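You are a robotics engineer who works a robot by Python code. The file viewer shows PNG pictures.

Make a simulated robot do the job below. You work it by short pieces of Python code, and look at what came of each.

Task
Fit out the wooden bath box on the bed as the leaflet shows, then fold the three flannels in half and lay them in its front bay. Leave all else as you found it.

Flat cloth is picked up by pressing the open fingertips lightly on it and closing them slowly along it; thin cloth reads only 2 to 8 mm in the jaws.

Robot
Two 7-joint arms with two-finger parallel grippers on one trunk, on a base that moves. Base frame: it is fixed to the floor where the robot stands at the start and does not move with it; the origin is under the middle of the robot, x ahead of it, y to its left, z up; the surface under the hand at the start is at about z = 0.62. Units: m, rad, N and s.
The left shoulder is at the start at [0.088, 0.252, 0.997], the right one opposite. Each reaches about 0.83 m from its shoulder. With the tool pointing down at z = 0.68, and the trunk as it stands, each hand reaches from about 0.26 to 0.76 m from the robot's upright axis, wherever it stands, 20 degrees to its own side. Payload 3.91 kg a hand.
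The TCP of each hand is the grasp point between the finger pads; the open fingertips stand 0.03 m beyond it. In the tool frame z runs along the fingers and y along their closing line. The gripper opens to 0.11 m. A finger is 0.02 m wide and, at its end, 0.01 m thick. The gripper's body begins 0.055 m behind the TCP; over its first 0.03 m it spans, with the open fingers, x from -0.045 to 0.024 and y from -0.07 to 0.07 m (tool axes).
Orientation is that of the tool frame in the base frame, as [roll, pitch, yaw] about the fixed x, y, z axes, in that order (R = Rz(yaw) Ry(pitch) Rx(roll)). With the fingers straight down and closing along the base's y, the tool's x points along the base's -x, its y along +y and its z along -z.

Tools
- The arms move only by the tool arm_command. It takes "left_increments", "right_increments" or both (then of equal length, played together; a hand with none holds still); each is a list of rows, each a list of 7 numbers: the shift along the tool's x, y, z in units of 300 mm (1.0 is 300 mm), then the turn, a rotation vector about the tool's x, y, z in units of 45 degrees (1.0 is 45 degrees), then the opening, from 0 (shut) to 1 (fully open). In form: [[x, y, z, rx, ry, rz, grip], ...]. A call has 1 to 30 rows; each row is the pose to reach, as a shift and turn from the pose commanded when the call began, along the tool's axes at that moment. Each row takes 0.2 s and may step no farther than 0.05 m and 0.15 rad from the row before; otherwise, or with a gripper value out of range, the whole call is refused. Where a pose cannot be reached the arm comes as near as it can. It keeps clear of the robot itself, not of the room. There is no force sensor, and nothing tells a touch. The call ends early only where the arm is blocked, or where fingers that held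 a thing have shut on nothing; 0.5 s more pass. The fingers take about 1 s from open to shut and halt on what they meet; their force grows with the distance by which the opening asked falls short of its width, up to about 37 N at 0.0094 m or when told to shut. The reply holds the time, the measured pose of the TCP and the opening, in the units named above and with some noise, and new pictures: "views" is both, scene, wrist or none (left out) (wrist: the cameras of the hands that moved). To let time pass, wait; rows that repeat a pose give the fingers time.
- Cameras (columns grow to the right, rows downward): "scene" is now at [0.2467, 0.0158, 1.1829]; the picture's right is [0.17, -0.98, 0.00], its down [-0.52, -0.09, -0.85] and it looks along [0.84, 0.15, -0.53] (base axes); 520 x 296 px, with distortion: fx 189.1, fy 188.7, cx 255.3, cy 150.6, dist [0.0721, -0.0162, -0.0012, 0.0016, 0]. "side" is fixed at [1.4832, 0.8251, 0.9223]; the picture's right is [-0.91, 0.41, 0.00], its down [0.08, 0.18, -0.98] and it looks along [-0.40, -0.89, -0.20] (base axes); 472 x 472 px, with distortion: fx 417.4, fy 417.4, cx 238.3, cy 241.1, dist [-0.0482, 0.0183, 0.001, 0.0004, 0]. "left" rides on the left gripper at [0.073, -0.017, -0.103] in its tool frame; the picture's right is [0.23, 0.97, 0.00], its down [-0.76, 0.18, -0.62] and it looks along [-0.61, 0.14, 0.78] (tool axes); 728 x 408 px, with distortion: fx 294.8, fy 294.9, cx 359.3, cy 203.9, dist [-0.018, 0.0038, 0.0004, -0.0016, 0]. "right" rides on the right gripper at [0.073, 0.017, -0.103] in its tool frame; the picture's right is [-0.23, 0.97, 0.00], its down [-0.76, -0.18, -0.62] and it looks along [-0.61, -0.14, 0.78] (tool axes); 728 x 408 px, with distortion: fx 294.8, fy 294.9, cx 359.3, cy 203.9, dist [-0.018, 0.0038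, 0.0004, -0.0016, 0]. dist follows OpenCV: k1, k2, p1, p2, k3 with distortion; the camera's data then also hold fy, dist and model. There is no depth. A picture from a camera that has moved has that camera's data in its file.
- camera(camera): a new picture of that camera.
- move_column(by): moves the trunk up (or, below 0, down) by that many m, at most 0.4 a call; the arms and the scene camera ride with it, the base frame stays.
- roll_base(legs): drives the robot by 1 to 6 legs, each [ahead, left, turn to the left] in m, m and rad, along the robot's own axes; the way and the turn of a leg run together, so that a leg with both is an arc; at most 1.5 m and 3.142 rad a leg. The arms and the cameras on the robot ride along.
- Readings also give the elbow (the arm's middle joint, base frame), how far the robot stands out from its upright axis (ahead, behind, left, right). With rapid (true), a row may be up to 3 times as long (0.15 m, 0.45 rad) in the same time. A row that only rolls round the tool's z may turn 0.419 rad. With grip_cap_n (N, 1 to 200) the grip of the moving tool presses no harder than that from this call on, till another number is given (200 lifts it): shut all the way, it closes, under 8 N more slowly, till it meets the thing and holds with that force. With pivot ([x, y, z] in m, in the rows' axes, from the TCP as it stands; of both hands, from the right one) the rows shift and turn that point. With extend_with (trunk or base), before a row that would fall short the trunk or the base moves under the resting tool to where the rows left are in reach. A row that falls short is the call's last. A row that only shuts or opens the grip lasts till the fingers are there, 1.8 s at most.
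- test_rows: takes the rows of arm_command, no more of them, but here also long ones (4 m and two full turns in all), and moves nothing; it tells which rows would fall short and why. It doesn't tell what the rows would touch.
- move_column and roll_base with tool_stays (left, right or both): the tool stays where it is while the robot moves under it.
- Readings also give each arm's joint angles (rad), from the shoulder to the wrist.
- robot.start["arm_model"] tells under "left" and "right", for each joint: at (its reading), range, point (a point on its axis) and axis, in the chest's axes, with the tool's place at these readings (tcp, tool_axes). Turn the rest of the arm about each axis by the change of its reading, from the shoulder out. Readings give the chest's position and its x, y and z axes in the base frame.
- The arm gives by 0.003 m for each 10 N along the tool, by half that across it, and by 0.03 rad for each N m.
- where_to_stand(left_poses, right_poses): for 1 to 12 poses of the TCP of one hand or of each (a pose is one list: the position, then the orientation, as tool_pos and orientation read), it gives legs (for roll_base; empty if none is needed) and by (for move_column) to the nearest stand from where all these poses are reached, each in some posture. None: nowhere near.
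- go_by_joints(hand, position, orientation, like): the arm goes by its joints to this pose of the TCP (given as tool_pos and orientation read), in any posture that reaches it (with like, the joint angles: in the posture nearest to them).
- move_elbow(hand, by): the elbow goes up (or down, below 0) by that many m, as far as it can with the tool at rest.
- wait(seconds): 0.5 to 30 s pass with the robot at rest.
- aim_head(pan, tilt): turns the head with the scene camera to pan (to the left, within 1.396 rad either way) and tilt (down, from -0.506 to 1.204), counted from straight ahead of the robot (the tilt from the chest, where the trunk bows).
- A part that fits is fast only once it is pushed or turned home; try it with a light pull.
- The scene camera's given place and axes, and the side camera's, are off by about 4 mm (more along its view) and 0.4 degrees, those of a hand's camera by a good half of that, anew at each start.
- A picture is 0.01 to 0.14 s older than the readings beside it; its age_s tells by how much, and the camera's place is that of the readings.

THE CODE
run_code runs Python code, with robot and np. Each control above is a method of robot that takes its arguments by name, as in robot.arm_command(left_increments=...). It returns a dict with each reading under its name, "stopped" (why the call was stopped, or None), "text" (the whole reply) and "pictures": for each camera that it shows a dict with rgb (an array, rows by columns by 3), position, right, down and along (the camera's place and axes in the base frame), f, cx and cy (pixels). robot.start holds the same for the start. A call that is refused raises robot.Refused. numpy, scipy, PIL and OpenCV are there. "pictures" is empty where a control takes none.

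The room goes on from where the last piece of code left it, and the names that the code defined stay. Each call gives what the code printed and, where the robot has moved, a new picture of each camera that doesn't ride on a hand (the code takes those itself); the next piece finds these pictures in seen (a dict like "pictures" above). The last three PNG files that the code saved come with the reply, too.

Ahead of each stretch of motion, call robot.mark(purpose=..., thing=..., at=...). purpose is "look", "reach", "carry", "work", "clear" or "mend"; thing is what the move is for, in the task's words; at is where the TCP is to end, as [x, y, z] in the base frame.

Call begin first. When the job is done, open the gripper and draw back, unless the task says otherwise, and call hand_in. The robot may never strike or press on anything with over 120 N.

Request:
begin()

```text
The code runs in /workdir/runs/start0.
time: 0.0
left_tool_pos: [0.5291, 0.2821, 0.8758]
left_orientation: [-3.142, 0.005, -3.14]
left_grip_width: 0.11
left_joint angles: [2.32, 0.92, -1.529, 1.796, -1.47, 1.686, -2.257]
left_elbow: [0.3121, 0.4989, 1.0259]
right_tool_pos: [0.4914, -0.0971, 0.877]
right_orientation: [-3.137, 0.0, 3.134]
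right_grip_width: 0.11
right_joint angles: [2.283, 0.503, -1.466, 1.833, -1.459, 1.696, -1.794]
right_elbow: [0.393, -0.3858, 1.027]
trunk travel left (down, up): [-0.256, 0.258]
robot x, y, heading: [0.0026, -0.0008, -0.002]
stands out: [0.58, 0.32, 0.57, 0.45]
chest position: [0.0719, 0.0, 1.009]
chest axes: [[0.8102, 0.0, -0.5862], [0.0, 1.0, 0.0], [0.5862, 0.0, 0.8102]]
head pan, tilt: [0.176, 0.555]
at 0 s; pictures: scene, side
```

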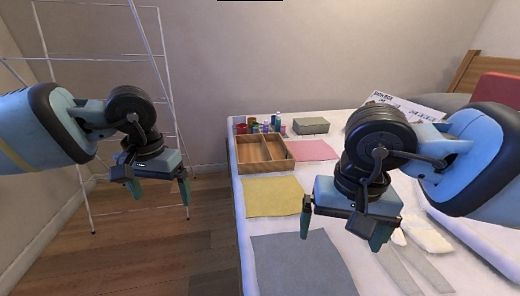

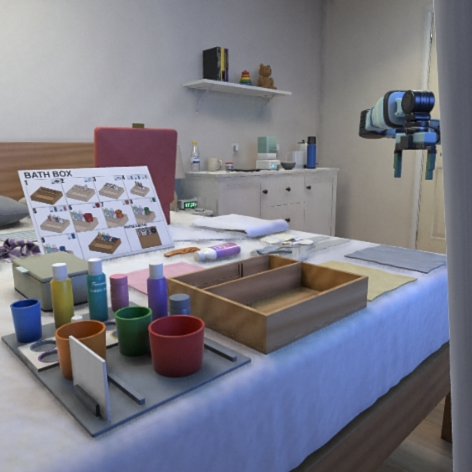

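```python
import cv2, numpy as np
from PIL import Image
print(robot.start.keys())
print(robot.start['text'])
print(robot.start['arm_model'])
def save(p,name,s=2,crop=None):
    im=p['rgb'] if isinstance(p,dict) else p
    if crop: im=im[crop[1]:crop[3],crop[0]:crop[2]]
    im=cv2.resize(np.ascontiguousarray(im),None,fx=s,fy=s,interpolation=cv2.INTER_CUBIC)
    Image.fromarray(im).save(name)
P={}
for c in ['scene','side','left','right']:
    r=robot.camera(camera=c); P[c]=r['pictures'][c]
    print(c,{k:v for k,v in P[c].items() if k!='rgb'})
save(P['side'],'side.png',3)
save(P['left'],'left.png',2)
save(P['right'],'right.png',2)
```

```text
dict_keys(['stopped', 'text', 'time', 'left_tool_pos', 'left_orientation', 'left_grip_width', 'left_joint angles', 'left_elbow', 'right_tool_pos', 'right_orientation', 'right_grip_width', 'right_joint angles', 'right_elbow', 'trunk travel left (down, up)', 'robot x, y, heading', 'stands out', 'chest position', 'chest axes', 'head pan, tilt', 'pictures', 'arm_model'])
time: 0.0
left_tool_pos: [0.5291, 0.2821, 0.8758]
left_orientation: [-3.142, 0.005, -3.14]
left_grip_width: 0.11
left_joint angles: [2.32, 0.92, -1.529, 1.796, -1.47, 1.686, -2.257]
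left_elbow: [0.3121, 0.4989, 1.0259]
right_tool_pos: [0.4914, -0.0971, 0.877]
right_orientation: [-3.137, 0.0, 3.134]
right_grip_width: 0.11
right_joint angles: [2.283, 0.503, -1.466, 1.833, -1.459, 1.696, -1.794]
right_elbow: [0.393, -0.3858, 1.027]
trunk travel left (down, up): [-0.256, 0.258]
robot x, y, heading: [0.0026, -0.0008, -0.002]
stands out: [0.58, 0.32, 0.57, 0.45]
chest position: [0.0719, 0.0, 1.009]
chest axes: [[0.8102, 0.0, -0.5862], [0.0, 1.0, 0.0], [0.5862, 0.0, 0.8102]]
head pan, tilt: [0.176, 0.555]
{'left': {'at': [2.32024, 0.92031, -1.52943, 1.79664, -1.47027, 1.68564, -2.25689], 'range': [[-1.15192, 2.96706], [-0.40143, 2.56563], [-2.56563, 2.56563], [0.03491, 2.51327], [-2.86234, 2.86234], [-2.00713, 2.00713], [-3.00197, 3.00197]], 'point': [[0.02, 0.182, 0.0], [0.02, 0.252, 0.0], [0.0643, 0.3315, 0.0412], [0.1841, 0.4987, 0.1544], [0.2441, 0.4424, 0.2161], [0.3362, 0.282, 0.3132], [0.3686, 0.282, 0.2689]], 'axis': [[0.0, -1.0, 0.0], [-0.6813, 0.0, 0.732], [-0.4433, -0.7958, -0.4125], [0.7048, -0.0251, -0.709], [-0.4405, 0.7678, -0.4651], [0.624, 0.6344, 0.4563], [-0.5907, 0.0006, 0.8069]], 'slides': [False, False, False, False, False, False, False], 'tcp': [0.4484, 0.2819, 0.1599], 'tool_axes': [[-0.8069, -0.0011, -0.5907], [-0.0005, 1.0, -0.0011], [0.5907, -0.0006, -0.8069]]}, 'right': {'at': [2.28359, 0.50231, -1.4666, 1.8326, -1.45979, 1.69646, -1.79333], 'range': [[-1.15192, 2.96706], [-0.40143, 2.56563], [-2.56563, 2.56563], [0.03491, 2.51327], [-2.86234, 2.86234], [-2.00713, 2.00713], [-3.00197, 3.00197]], 'point': [[0.02, -0.182, 0.0], [0.02, -0.252, 0.0], [0.0862, -0.3001, 0.0572], [0.2495, -0.3861, 0.2025], [0.2821, -0.2982, 0.2448], [0.3056, -0.0963, 0.2928], [0.3379, -0.0966, 0.2483]], 'axis': [[0.0, -1.0, 0.0], [0.6539, 0.0, -0.7566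], [0.6631, -0.4814, 0.5731], [-0.6882, -0.0911, 0.7197], [0.1127, 0.9666, 0.2301], [-0.7885, 0.2279, -0.5713], [0.5858, -0.0049, -0.8105]], 'slides': [False, False, False, False, False, False, False], 'tcp': [0.4169, -0.0973, 0.1388], 'tool_axes': [[-0.8104, 0.0074, -0.5858], [0.0089, 1.0, 0.0003], [0.5858, -0.0049, -0.8105]]}}
scene {'position': array([0.2467, 0.0158, 1.1829]), 'right': array([ 0.1746, -0.9846,  0.    ]), 'down': array([-0.519 , -0.092 , -0.8498]), 'along': array([ 0.8368,  0.1483, -0.5271]), 'f': 189.1, 'cx': 255.3, 'cy': 150.6, 'fy': 188.7, 'dist': array([ 0.0721, -0.0162, -0.0012,  0.0016,  0.    ]), 'model': 'radial', 'age_s': 0.034}
side {'position': array([1.4832, 0.8251, 0.9223]), 'right': array([-0.9107,  0.4131,  0.    ]), 'down': array([ 0.0836,  0.1843, -0.9793]), 'along': array([-0.4046, -0.8918, -0.2024]), 'f': 417.4, 'cx': 238.3, 'cy': 241.1, 'fy': 417.4, 'dist': array([-0.0482,  0.0183,  0.001 ,  0.0004,  0.    ]), 'model': 'radial', 'age_s': 0.107}
left {'position': array([0.4555, 0.2655, 0.978 ]), 'right': array([-0.2281,  0.9736, -0.0019]), 'down': array([0.7588, 0.179 , 0.6263]), 'along': array([ 0.6101,  0.1415, -0.7796]), 'f': 294.8, 'cx': 359.3, 'cy': 203.9, 'fy': 294.9, 'dist': array([-0.018 ,  0.0038,  0.0004, -0.0016,  0.    ]), 'model': 'radial', 'age_s': 0.043}
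right {'position': array([ 0.4187, -0.08  ,  0.9798]), 'right': array([ 0.2345,  0.9721, -0.0057]), 'down': array([ 0.7613, -0.1801,  0.6229]), 'along': array([ 0.6045, -0.1504, -0.7822]), 'f': 294.8, 'cx': 359.3, 'cy': 203.9, 'fy': 294.9, 'dist': array([-0.018 ,  0.0038,  0.0004, -0.0016,  0.    ]), 'model': 'radial', 'age_s': 0.043}
at 0 s; pictures: side.png, left.png, right.png
```

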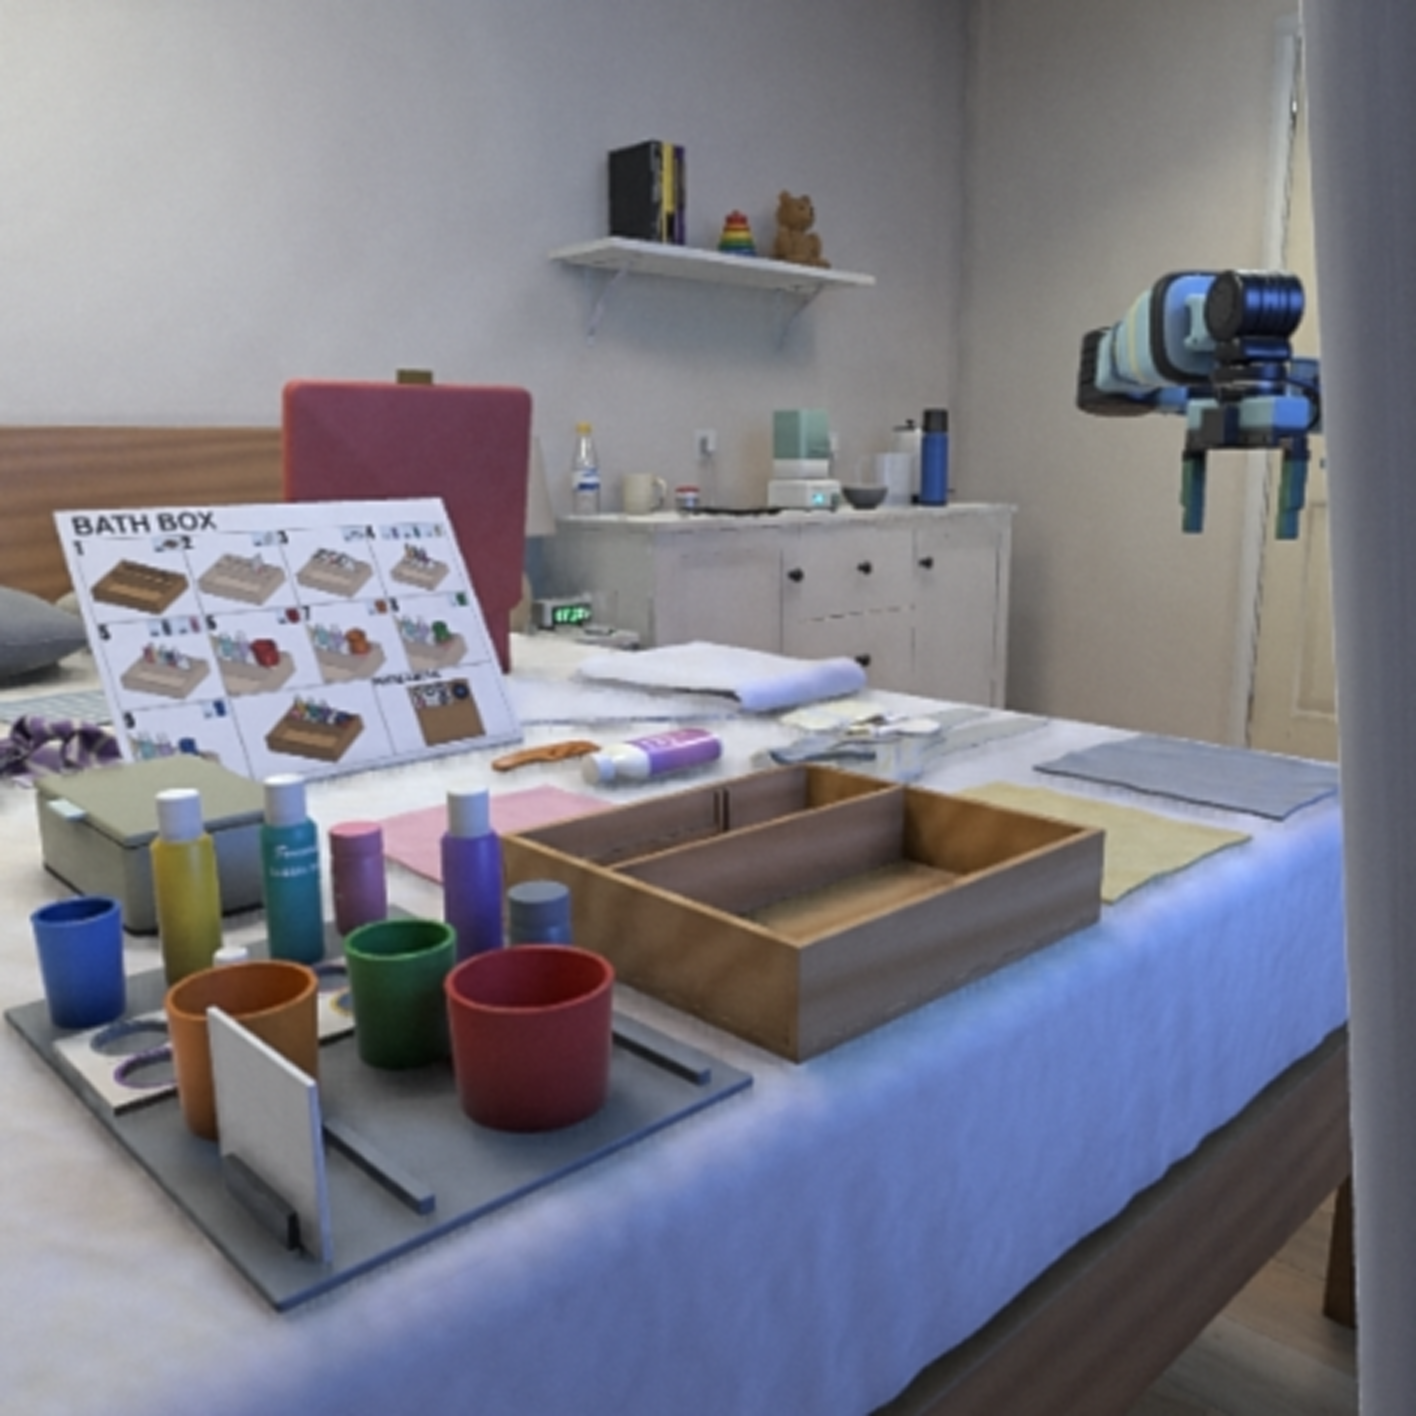

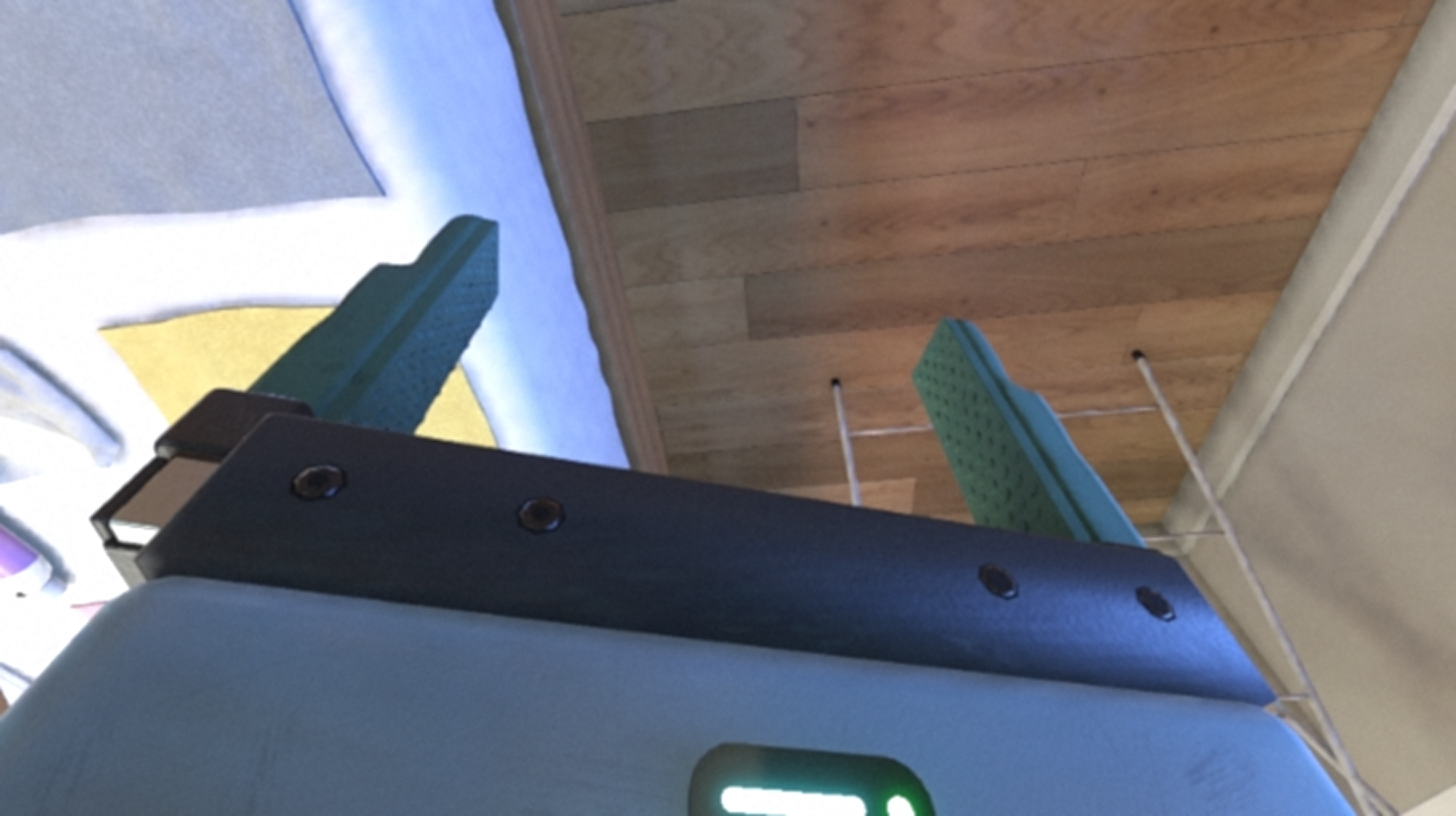

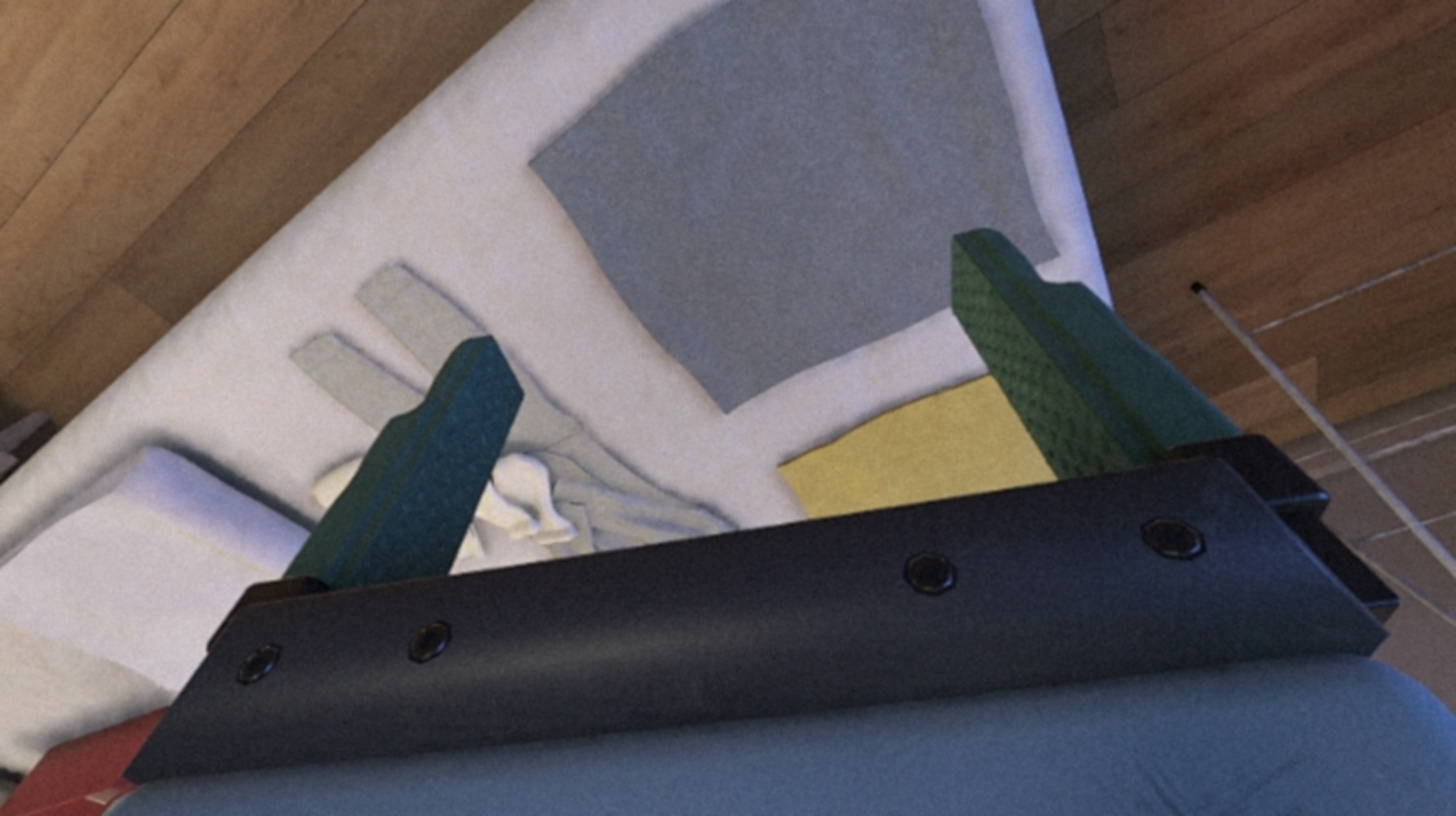

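```python
def avg(c,n=12):
    ps=[robot.camera(camera=c)['pictures'][c] for i in range(n)]
    p=dict(ps[-1]); p['rgb']=np.mean([q['rgb'].astype(float) for q in ps],0).round().astype(np.uint8); return p
S0=avg('side',16); C0=avg('scene',8)
save(S0,'leaf.png',9,(10,158,180,265))
save(C0,'scene.png',3)
save(S0,'parts.png',6,(0,245,260,445))
```

```text
at 0 s; pictures: leaf.png, scene.png, parts.png
```

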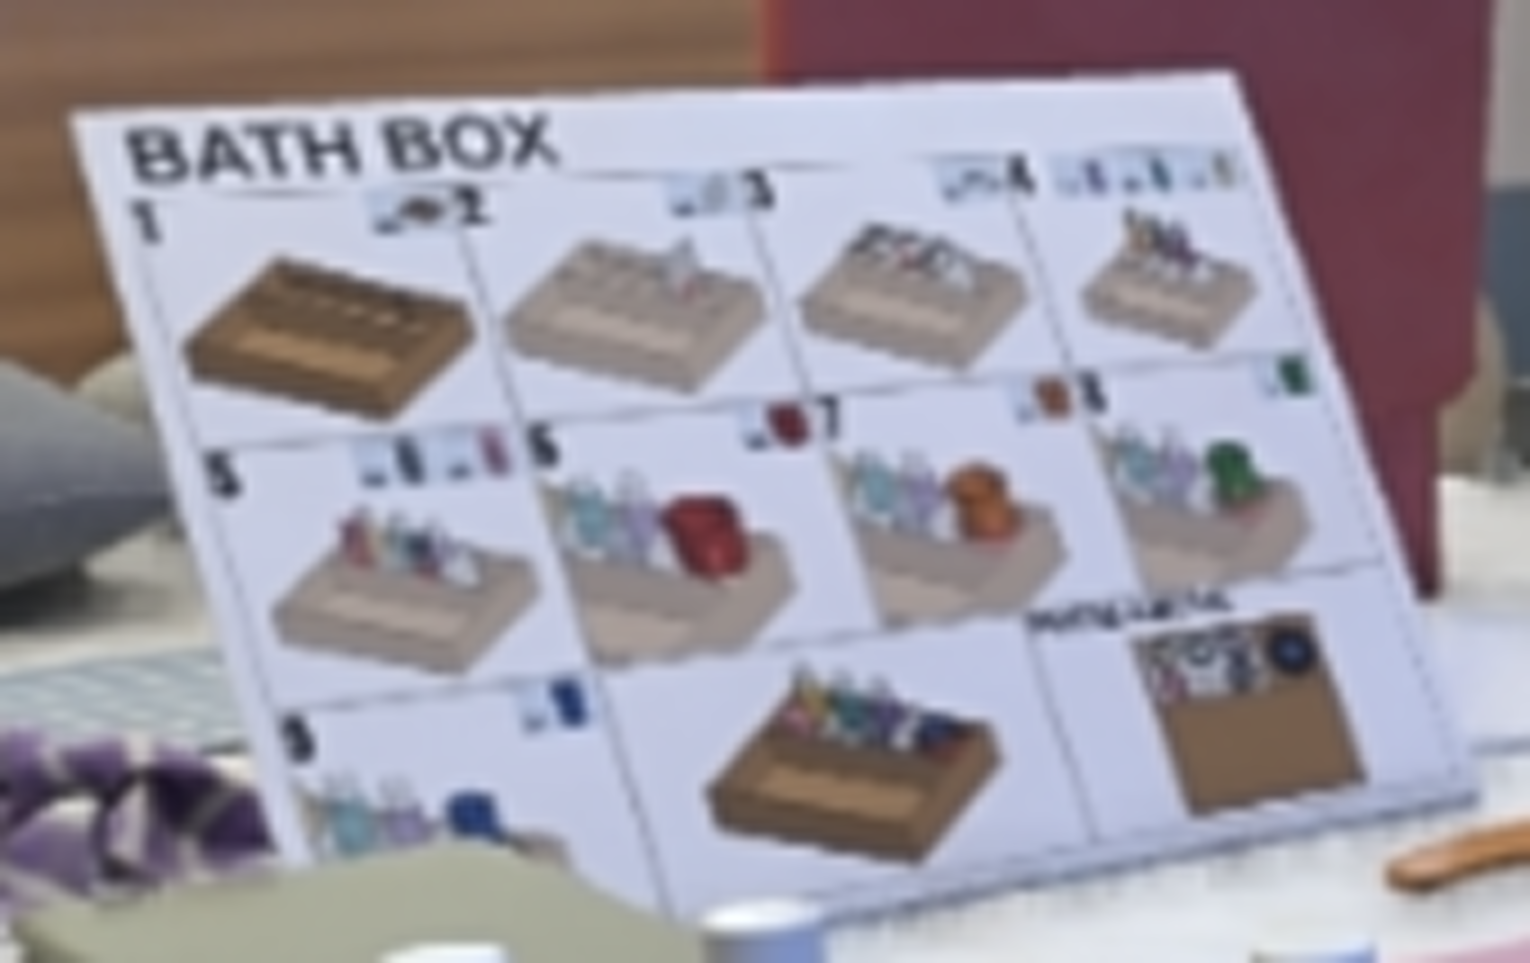

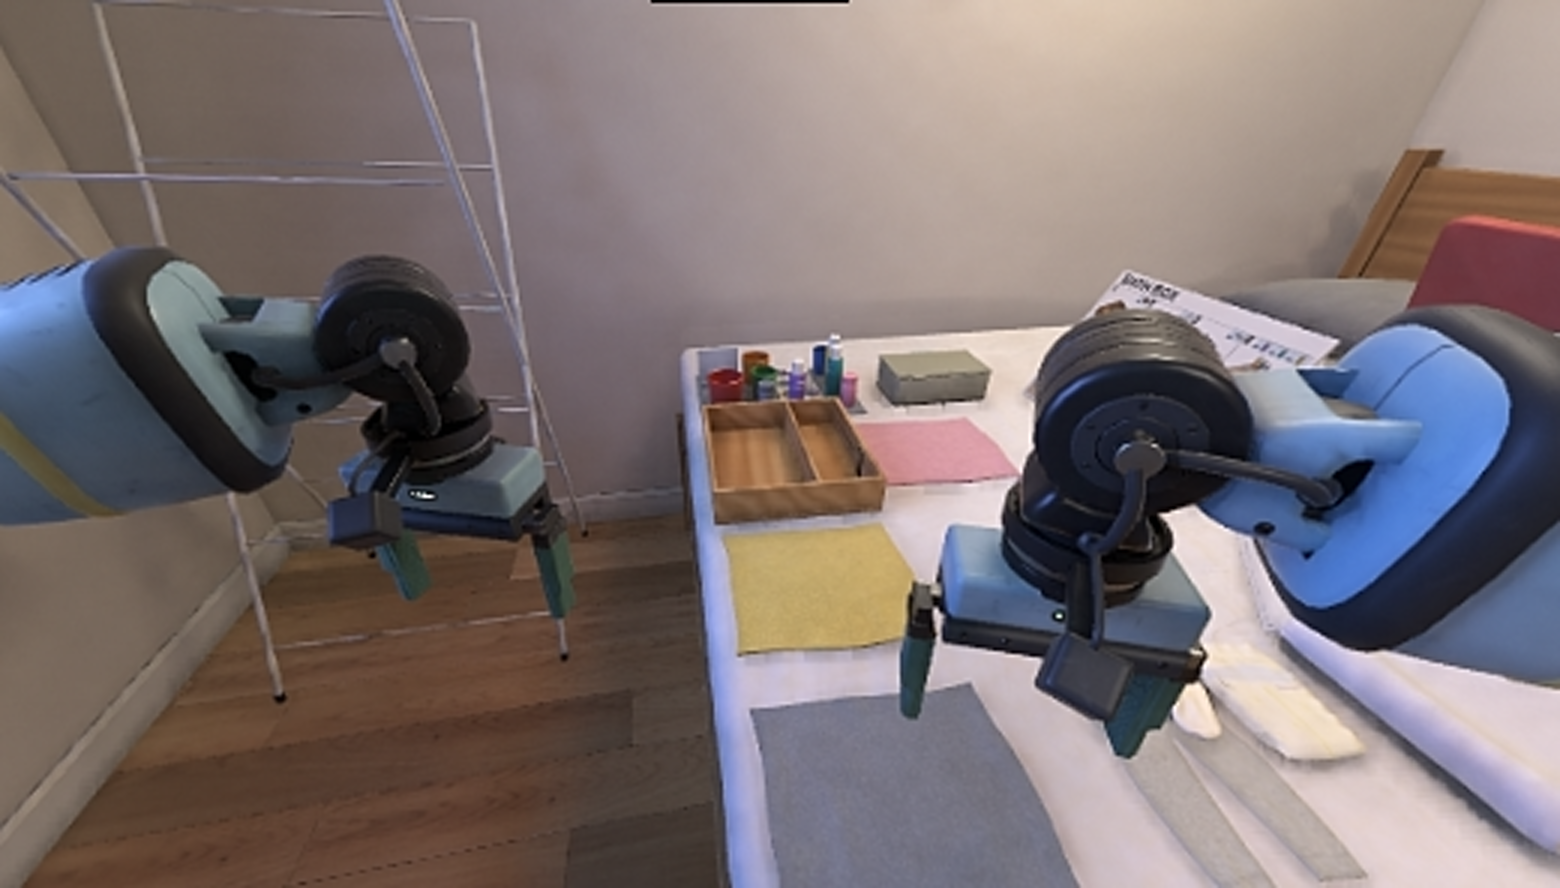

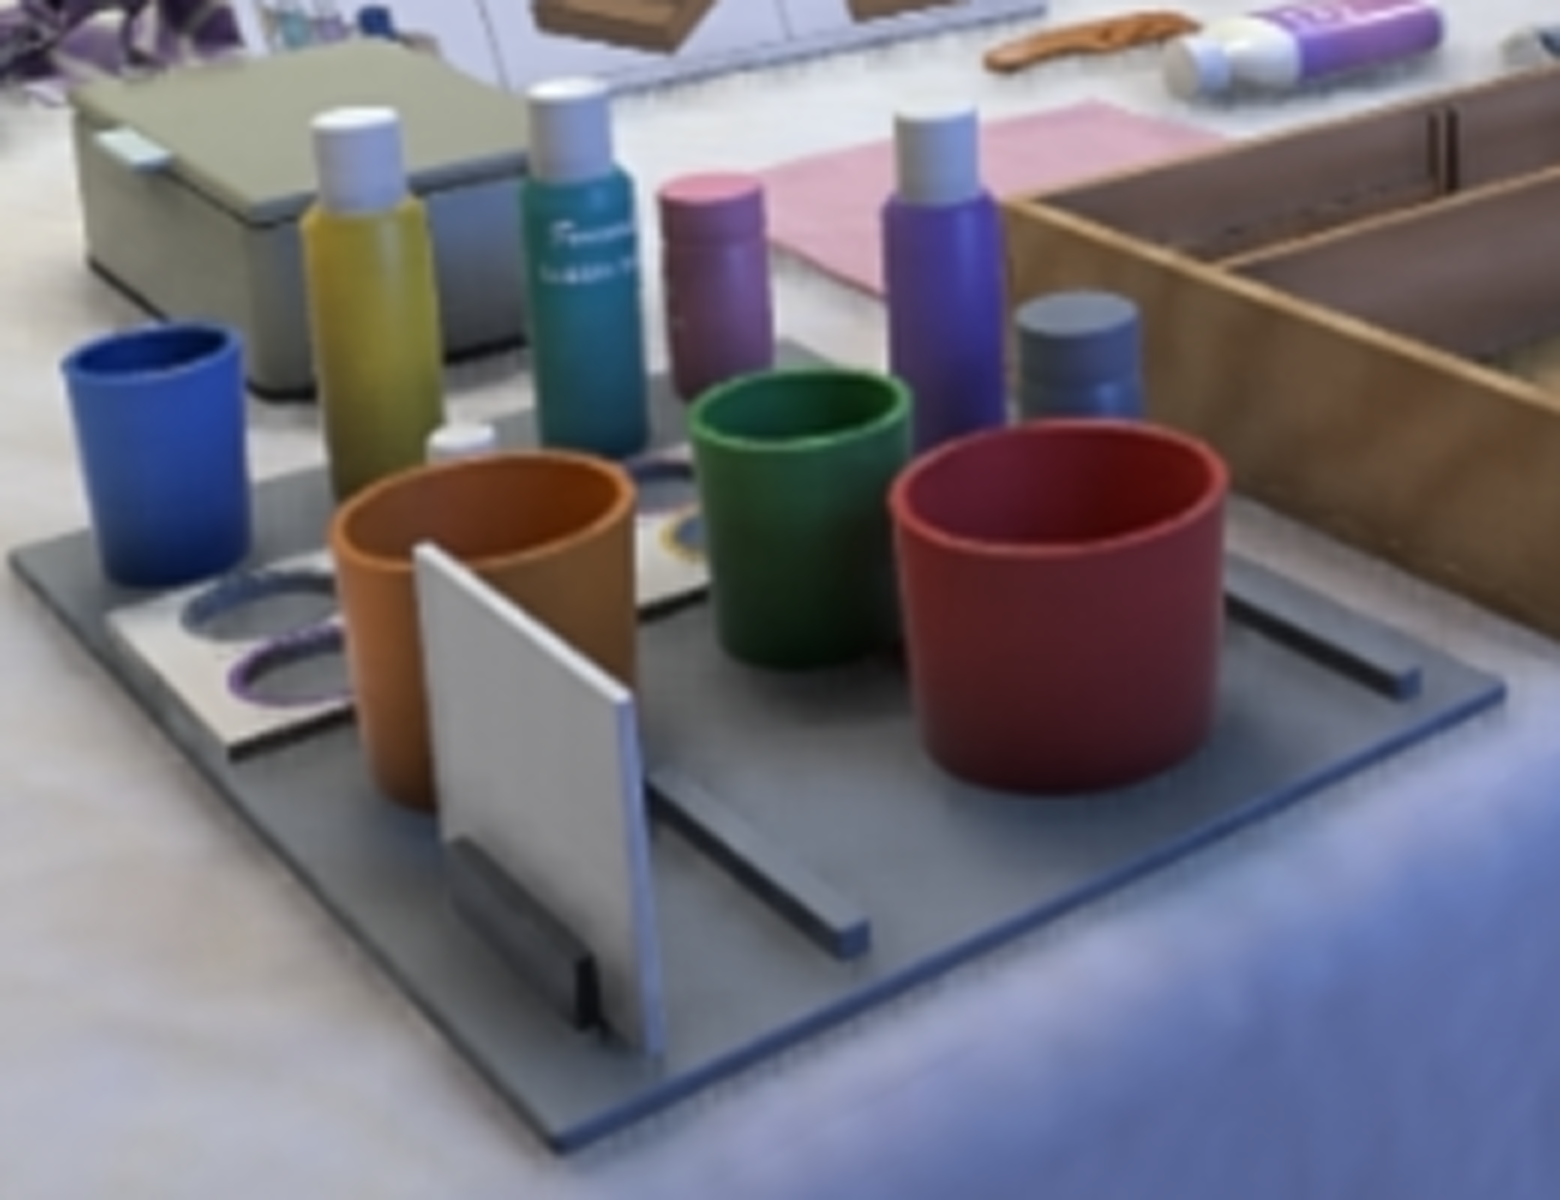

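```python
def KD(p):
    return np.array([[p['f'],0,p['cx']],[0,p.get('fy',p['f']),p['cy']],[0,0,1.]]), np.array(p.get('dist',np.zeros(5)),float)
def Rc(p):
    M=np.array([p['right'],p['down'],p['along']]).T
    u,s,vt=np.linalg.svd(M); return u@vt
def ray(p,u,v):
    K,D=KD(p)
    n=cv2.undistortPointsIter(np.array([[[u,v]]],float),K,D,None,None,(3,50,1e-9))[0,0]
    d=Rc(p)@np.array([n[0],n[1],1.]); return d/np.linalg.norm(d)
def hit(p,u,v,z):
    d=ray(p,u,v); o=np.array(p['position']); return o+d*(z-o[2])/d[2]
def proj(p,X):
    K,D=KD(p); X=np.atleast_2d(np.array(X,float))
    Xc=(X-np.array(p['position']))@Rc(p)
    uv,_=cv2.projectPoints(Xc,np.zeros(3),np.zeros(3),K,D); return uv[:,0,:]
def tri(*obs):
    A=np.zeros((3,3));b=np.zeros(3);L=[]
    for p,u,v in obs:
        d=ray(p,u,v);M=np.eye(3)-np.outer(d,d);A+=M;b+=M@p['position'];L.append((M,p['position']))
    X=np.linalg.solve(A,b); return X,[round(float(np.linalg.norm(M@(X-o))),4) for M,o in L]
np.set_printoptions(precision=4,suppress=True)
def z3(u,v,s=3,o=(0,0)): return ((u+.5)/s-.5+o[0],(v+.5)/s-.5+o[1])
# box top corners
for n,a,b in [('front,+x',(704,406),(800,947)),('front,-x',(714,491),(1104,830)),('back,-x',(886,478),(810,765)),('back,+x',(838,397),(505,835))]:
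    print(n,tri((C0,*z3(*a)),(S0,*z3(*b))))
for n,a in [('bed corner',(685,352)),('bededge',(728,880)),('grey1',(750,710)),('grey2',(972,684)),('y1',(724,536)),('y2',(880,523)),('y3',(738,654)),('p1',(970,418)),('p2',(1020,476))]:
    print(n,hit(C0,*z3(*a),0.62))
for n,a in [('rackfoot',(281,698)),('rackfoot2',(565,657)),('rackfoot3',(584,533)),('corner',(290,548)),('leftwall',(30,888)),('leftwall',(250,600)),('backwall',(650,512))]:
    print(n,hit(C0,*z3(*a),0.0))
print('leaf',tri((C0,*z3(1125,270)),(S0,*z3(54,511))),tri((C0,*z3(1338,342)),(S0,*z3(441,498))))
print('teal',tri((C0,*z3(836,336)),(S0,*z3(283,779))))
print('red',tri((C0,*z3(726,375)),(S0,*z3(529,973))))
```

```text
front,+x (array([1.1972, 0.3051, 0.6824]), [0.0048, 0.0048])
front,-x (array([0.9204, 0.2128, 0.6855]), [0.0043, 0.0043])
back,-x (array([ 1.0048, -0.0404,  0.6825]), [0.003, 0.003])
back,+x (array([1.2822, 0.0533, 0.6823]), [0.0042, 0.0042])
bed corner [1.5982 0.474  0.62  ]
bededge [0.4649 0.0879 0.62  ]
grey1 [0.6176 0.1003 0.62  ]
grey2 [ 0.6946 -0.1381  0.62  ]
y1 [0.8921 0.1965 0.62  ]
y2 [ 0.9656 -0.0362  0.62  ]
y3 [0.6857 0.1287 0.62  ]
p1 [ 1.3477 -0.2148  0.62  ]
p2 [ 1.1411 -0.2729  0.62  ]
rackfoot [0.8894 1.2498 0.    ]
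rackfoot2 [1.0895 0.6737 0.    ]
rackfoot3 [1.5412 0.8402 0.    ]
corner [1.3327 1.6715 0.    ]
leftwall [0.5091 1.3432 0.    ]
leftwall [1.1342 1.5919 0.    ]
backwall [1.6812 0.6711 0.    ]
leaf (array([ 1.5613, -0.4879,  0.8782]), [0.0066, 0.0066]) (array([ 1.1676, -0.6301,  0.88  ]), [0.0074, 0.0074])
teal (array([1.4235, 0.0755, 0.7478]), [0.0046, 0.0046])
red (array([1.3351, 0.295 , 0.6883]), [0.0045, 0.0045])
at 0 s; pictures: none, as the robot has not moved
```

```python
A=0.326
U=np.array([np.cos(A),np.sin(A),0]);V=np.array([-np.sin(A),np.cos(A),0]);Z=np.array([0,0,1.])
RW=np.array([U,V,Z]).T
def W(u,v,z): return RW@np.array([u,v,z])
def toR(X): return np.array(X)@RW
def ortho(p,z,ur,vr,res=0.002,grid=0.1,name=None):
    # view as from the foot of the bed: columns = decreasing u, rows = increasing v
    us=np.arange(ur[1],ur[0],-res);vs=np.arange(vr[0],vr[1],res)
    uu,vv=np.meshgrid(us,vs)
    X=np.stack([uu,vv,np.full_like(uu,z)],-1).reshape(-1,3)@RW.T
    Xc=(X-p['position'])@Rc(p)
    K,D=KD(p)
    x=Xc[:,0]/Xc[:,2];y=Xc[:,1]/Xc[:,2];r2=x*x+y*y
    k=1+D[0]*r2+D[1]*r2*r2
    xd=x*k+2*D[2]*x*y+D[3]*(r2+2*x*x);yd=y*k+D[2]*(r2+2*y*y)+2*D[3]*x*y
    mu=K[0,0]*xd+K[0,2];mv=K[1,1]*yd+K[1,2]
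    bad=(Xc[:,2]<0.01)|(r2>3.2); mu[bad]=-10
    im=cv2.remap(p['rgb'],mu.reshape(uu.shape).astype(np.float32),mv.reshape(uu.shape).astype(np.float32),cv2.INTER_CUBIC)
    if grid:
        ov=im.copy()
        for u in np.arange(np.ceil(ur[0]/grid)*grid,ur[1],grid):
            c=int(round((ur[1]-u)/res));cv2.line(ov,(c,0),(c,im.shape[0]),(0,255,255),1)
        for v in np.arange(np.ceil(vr[0]/grid)*grid,vr[1],grid):
            c=int(round((v-vr[0])/res));cv2.line(ov,(0,c),(im.shape[1],c),(0,255,255),1)
        im=cv2.addWeighted(im,0.75,ov,0.25,0)
        for u in np.arange(np.ceil(ur[0]/grid)*grid,ur[1],grid):
            c=int(round((ur[1]-u)/res));cv2.putText(im,'%.2f'%u,(c-15,12),0,0.4,(255,0,0),1)
        for v in np.arange(np.ceil(vr[0]/grid)*grid,vr[1],grid):
            c=int(round((v-vr[0])/res));cv2.putText(im,'%.2f'%v,(0,c+4),0,0.4,(255,0,0),1)
    if name: Image.fromarray(im).save(name)
    return im
ortho(C0,0.62,(0.2,1.9),(-1.1,0.2),0.0015,name='o1.png')
ortho(P['right'],0.62,(0.2,1.2),(-1.0,0.2),0.0015,name='o2.png')
ortho(C0,0.0,(0.2,2.0),(-0.3,1.3),0.002,name='o3.png');
```

```text
at 0 s; pictures: o1.png, o2.png, o3.png
```

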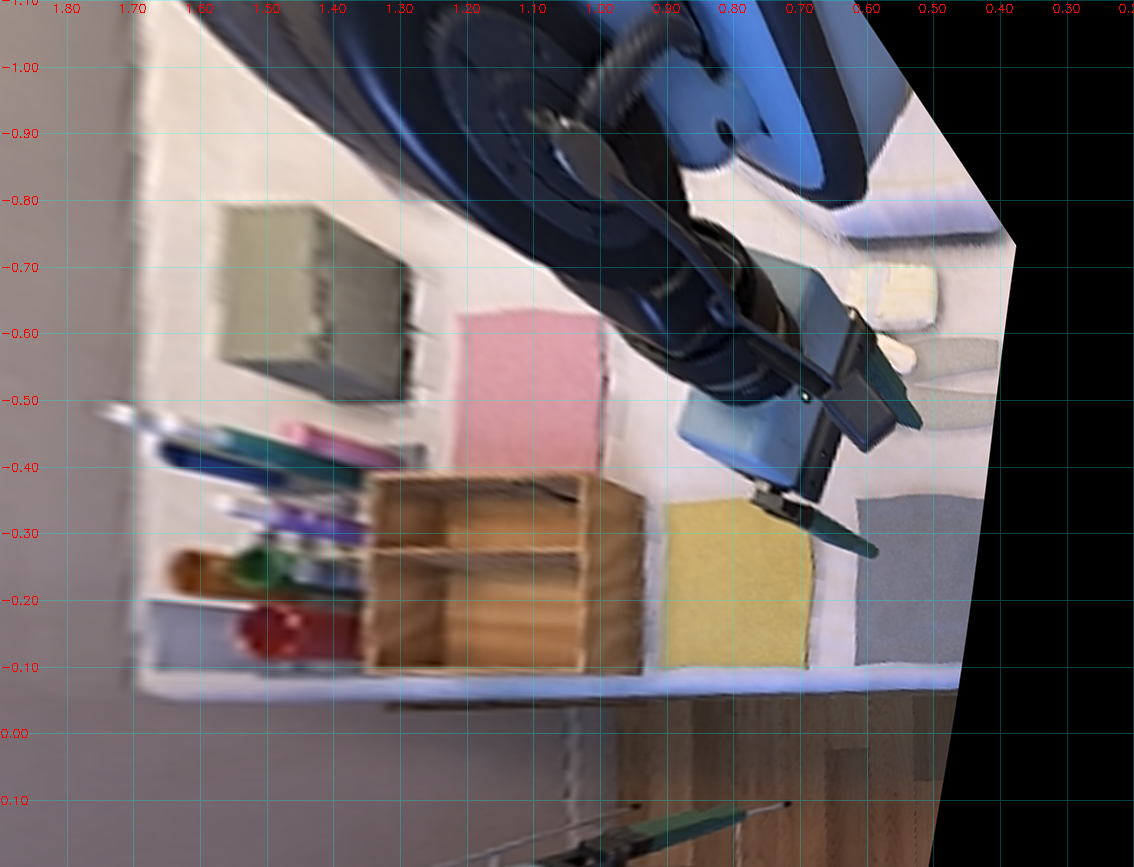

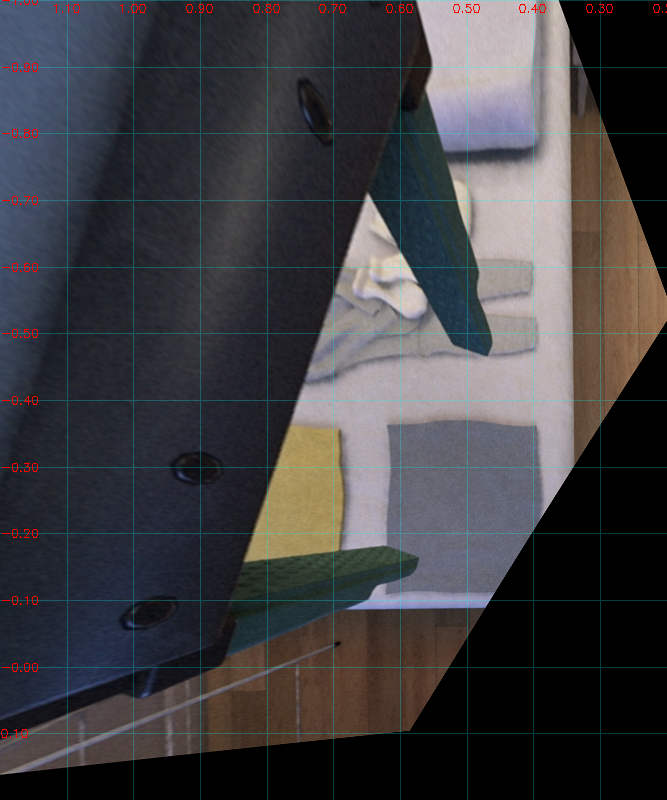

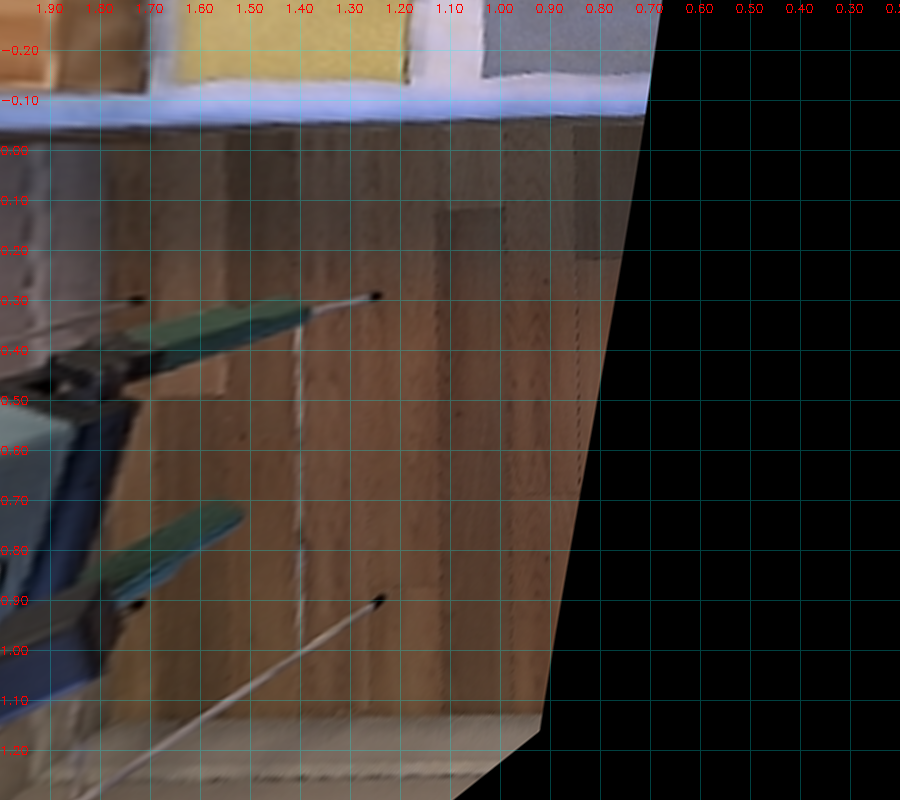

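```python
def hitV(p,u,v,V0):
    d=ray(p,u,v);o=p['position'];t=(V0-o@V)/(d@V);return toR(o+t*d)
for a in [(565,657),(530,400),(515,305),(495,165),(475,20),(584,533),(545,450),(445,182),(390,0)]:
    print(a,hitV(C0,*z3(*a),0.295))
for a in [(281,698),(232,495),(140,165),(98,5),(5,175),(80,255)]:
    print(a,hitV(C0,*z3(*a),0.90))
from scipy.spatial.transform import Rotation as Rot
def Rdown(yaw):  # yaw 0: tool x = -U ; closing along V
    return Rot.from_euler('z',A+yaw).as_matrix()@np.diag([-1,1,-1.])
def pose(u,v,z,yaw): return list(W(u,v,z))+list(Rot.from_matrix(Rdown(yaw)).as_euler('xyz'))
r=robot.where_to_stand(left_poses=[pose(1.48,-0.38,0.66,-1.0),pose(1.48,-0.15,0.66,0),pose(1.0,-0.3,0.7,-1.57)])
print(r['text'])
```

```text
(565, 657) [ 1.2642  0.295  -0.0192]
(530, 400) [1.4846 0.295  0.5943]
(515, 305) [1.5506 0.295  0.7928]
(495, 165) [1.6614 0.295  1.0514]
(475, 20) [1.7765 0.295  1.2935]
(584, 533) [1.6991 0.295  0.0238]
(545, 450) [1.5042 0.295  0.4481]
(445, 182) [1.3379 0.295  1.0565]
(390, 0) [1.3311 0.295  1.2786]
(281, 698) [ 1.2438  0.9    -0.0011]
(232, 495) [1.411  0.9    0.4474]
(140, 165) [1.6283 0.9    1.0461]
(98, 5) [1.7223 0.9    1.2863]
(5, 175) [1.3728 0.9    1.0569]
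(80, 255) [1.4104 0.9    0.9348]
legs: [[0.825, 0.45, 0.0], [0.0, 0.0, -1.571]]
by: 0.0
at 0 s; pictures: scene, side
```

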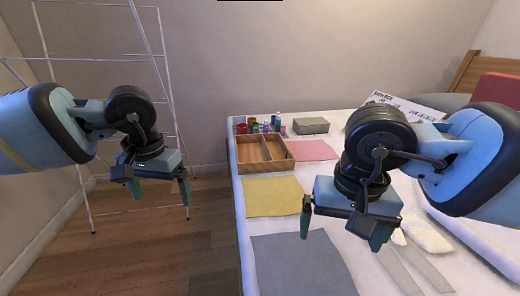

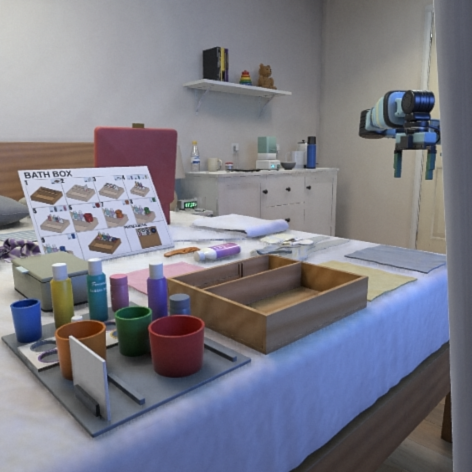

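```python
def legs2pose(legs,st=None):
    x,y,h=st if st is not None else robot.start['robot x, y, heading']
    for a,l,t in legs:
        if abs(t)<1e-6 or (a==0 and l==0): dx,dy=a,l
        else:
            dx=(a*np.sin(t)-l*(1-np.cos(t)))/t; dy=(a*(1-np.cos(t))+l*np.sin(t))/t
        x+=np.cos(h)*dx-np.sin(h)*dy;y+=np.sin(h)*dx+np.cos(h)*dy;h+=t
    r=toR([x,y,0]);return round(r[0],3),round(r[1],3),round(np.degrees(h-A),1)
for L,R in [([pose(1.48,-0.38,0.66,-1.0)],None),([pose(1.55,-0.38,0.66,-1.0)],None),([pose(1.48,-0.5,0.66,-1.0)],None),
            ([pose(1.1,-0.62,0.65,-1.57)],None),([pose(1.1,-0.62,0.65,-1.57)],[pose(1.0,-0.62,0.65,-1.57)]),
            ([pose(1.1,-0.8,0.65,-1.57)],None),([pose(1.48,-0.38,0.66,-1.0)],[pose(1.1,-0.3,0.7,-1.57)])]:
    kw={'left_poses':L}
    if R: kw['right_poses']=R
    r=robot.where_to_stand(**kw); print(r['text'].replace('\n',' '), legs2pose(r['legs']) if r.get('legs') is not None else None)
```

```text
legs: [[0.825, 0.45, 0.0], [0.0, 0.0, -1.571]] by: 0.0 (np.float64(0.928), np.float64(0.159), np.float64(-108.8))
legs: [[0.825, 0.45, 0.0], [0.0, 0.0, -1.571]] by: 0.0 (np.float64(0.928), np.float64(0.159), np.float64(-108.8))
legs: None by: None None
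legs: None by: None None
legs: None by: None None
legs: None by: None None
legs: [[0.825, 0.525, 0.0], [0.0, 0.0, -1.047]] by: -0.2 (np.float64(0.952), np.float64(0.23), np.float64(-78.8))
at 0 s; pictures: scene, side
```

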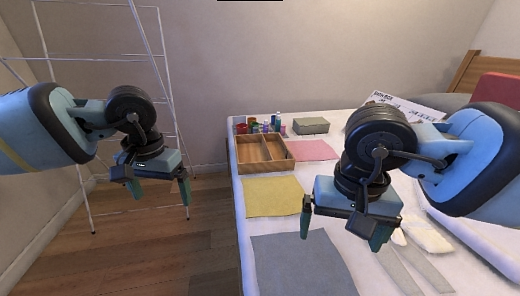

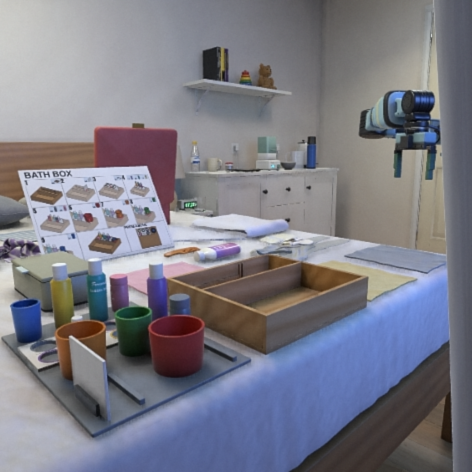

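```python
for L,R in [([pose(0.9,-0.45,0.65,-1.57)],None),([pose(0.9,-0.5,0.65,-1.57)],None),([pose(0.9,-0.55,0.65,-1.57)],None),([pose(1.1,-0.5,0.65,-1.57)],None),([pose(1.1,-0.55,0.65,-1.57)],None),([pose(1.1,-0.58,0.65,-1.57)],None),
            ([pose(0.8,-0.8,0.65,0)],None),([pose(0.9,-0.8,0.65,0)],None),([pose(1.0,-0.8,0.65,0)],None),([pose(1.65,-0.15,0.65,0)],None),([pose(1.7,-0.1,0.65,0)],None)]:
    kw={'left_poses':L}
    if R: kw['right_poses']=R
    r=robot.where_to_stand(**kw); print(toR(L[0][:3]),r['text'].replace('\n',' '), legs2pose(r['legs']) if r.get('legs') is not None else None)
AM=robot.start['arm_model']
def fk_chest(h,q,full=False):
    m=AM[h];R=np.eye(3);t=np.zeros(3);pts=[];axs=[]
    for i in range(7):
        a=np.array(m['axis'][i]);a=a/np.linalg.norm(a);p=np.array(m['point'][i])
        pts.append(R@p+t);axs.append(R@a)
        Ri=Rot.from_rotvec(a*(q[i]-m['at'][i])).as_matrix()
        t=R@(p-Ri@p)+t;R=R@Ri
    T=R@np.array(m['tcp'])+t;Rt=R@np.array(m['tool_axes']).T
    return (T,Rt,np.array(pts),np.array(axs)) if full else (T,Rt)
st=robot.start
Cp=np.array(st['chest position']);Ca=np.array(st['chest axes']).T
for h in ['left','right']:
    T,Rt,pts,ax=fk_chest(h,st[h+'_joint angles'],True);print(Cp+Ca@T,Ca@Rt,pts@Ca.T+Cp,sep='\n')
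```

```text
[ 0.9  -0.45  0.65] legs: [[0.225, -0.3, 0.0], [0.0, 0.0, -1.047]] by: -0.1 (np.float64(0.119), np.float64(-0.358), np.float64(-78.8))
[ 0.9  -0.5   0.65] legs: [[0.225, -0.3, 0.0], [0.0, 0.0, -1.047]] by: -0.2 (np.float64(0.119), np.float64(-0.358), np.float64(-78.8))
[ 0.9  -0.55  0.65] legs: [[0.225, -0.3, 0.0], [0.0, 0.0, -1.047]] by: -0.2 (np.float64(0.119), np.float64(-0.358), np.float64(-78.8))
[ 1.1  -0.5   0.65] legs: [[0.825, 0.45, 0.0], [0.0, 0.0, -1.571]] by: 0.0 (np.float64(0.928), np.float64(0.159), np.float64(-108.8))
[ 1.1  -0.55  0.65] legs: [[0.825, 0.45, 0.0], [0.0, 0.0, -1.571]] by: 0.0 (np.float64(0.928), np.float64(0.159), np.float64(-108.8))
[ 1.1  -0.58  0.65] legs: [[0.825, 0.45, 0.0], [0.0, 0.0, -1.571]] by: 0.0 (np.float64(0.928), np.float64(0.159), np.float64(-108.8))
[ 0.8  -0.8   0.65] legs: [[0.225, -0.375, 0.0], [0.0, 0.0, -1.047]] by: -0.2 (np.float64(0.094), np.float64(-0.429), np.float64(-78.8))
[ 0.9  -0.8   0.65] legs: [[0.3, -0.525, 0.0], [0.0, 0.0, -1.047]] by: -0.2 (np.float64(0.117), np.float64(-0.595), np.float64(-78.8))
[ 1.   -0.8   0.65] legs: None by: None None
[ 1.65 -0.15  0.65] legs: [[0.825, 0.525, 0.0], [0.0, 0.0, -1.047]] by: -0.2 (np.float64(0.952), np.float64(0.23), np.float64(-78.8))
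[ 1.7  -0.1   0.65] legs: [[0.825, 0.525, 0.0], [0.0, 0.0, -1.047]] by: -0.2 (np.float64(0.952), np.float64(0.23), np.float64(-78.8))
[0.529  0.2819 0.8758]
[[-1.     -0.0012  0.0052]
 [-0.0013  1.     -0.0008]
 [-0.0052 -0.0008 -1.    ]]
[[0.0881 0.182  0.9973]
 [0.0881 0.252  0.9973]
 [0.1482 0.3315 1.0047]
 [0.3116 0.4986 1.0261]
 [0.3964 0.4424 1.041 ]
 [0.528  0.282  1.0657]
 [0.5283 0.282  1.0108]]
[ 0.4909 -0.0973  0.877 ]
[[-1.      0.0069 -0.0014]
 [ 0.0069  1.     -0.0037]
 [ 0.0014 -0.0038 -1.0001]]
[[ 0.0881 -0.182   0.9973]
 [ 0.0881 -0.252   0.9973]
 [ 0.1752 -0.3002  1.0048]
 [ 0.3927 -0.3863  1.0266]
 [ 0.4439 -0.2984  1.0418]
 [ 0.4911 -0.0966  1.067 ]
 [ 0.4912 -0.0968  1.0121]]
at 0 s; pictures: scene, side
```

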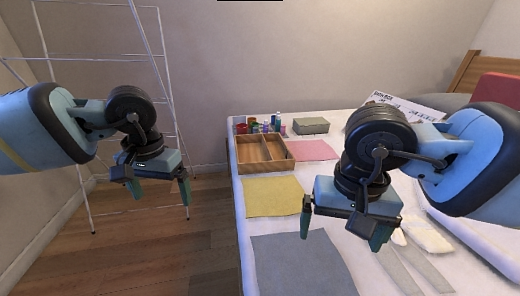

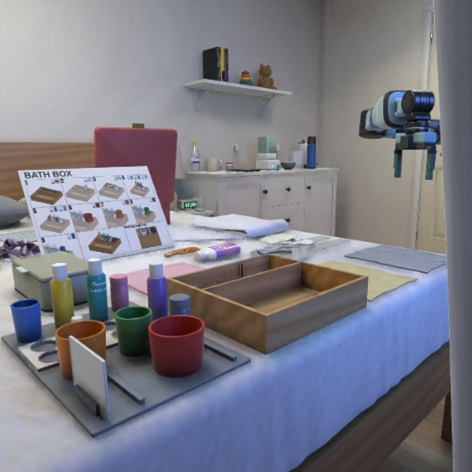

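```python
robot.mark(purpose="look",thing="floor at the foot of the bed",at=list(robot.start['left_tool_pos']))
r=robot.aim_head(pan=0.3,tilt=1.15); print(r['text'])
C1=avg('scene',6); save(C1,'scene.png',3)
ortho(C1,0.0,(-0.4,1.4),(-0.6,1.3),0.002,name='o3.png');
```

```text
time: 1.4
left_tool_pos: [0.5291, 0.2821, 0.8757]
left_orientation: [-3.142, 0.005, -3.14]
left_grip_width: 0.11
left_joint angles: [2.32, 0.92, -1.529, 1.796, -1.47, 1.686, -2.257]
left_elbow: [0.3121, 0.4989, 1.0259]
right_tool_pos: [0.4914, -0.0972, 0.877]
right_orientation: [-3.137, 0.0, 3.134]
right_grip_width: 0.11
right_joint angles: [2.283, 0.503, -1.466, 1.833, -1.459, 1.696, -1.794]
right_elbow: [0.393, -0.3858, 1.027]
trunk travel left (down, up): [-0.256, 0.258]
robot x, y, heading: [0.0026, -0.0008, -0.002]
stands out: [0.58, 0.32, 0.57, 0.45]
chest position: [0.0719, 0.0, 1.009]
chest axes: [[0.8102, 0.0, -0.5862], [0.0, 1.0, 0.0], [0.5862, 0.0, 0.8102]]
head pan, tilt: [0.302, 1.15]
at 1 s; pictures: scene, side, scene.png, o3.png
```

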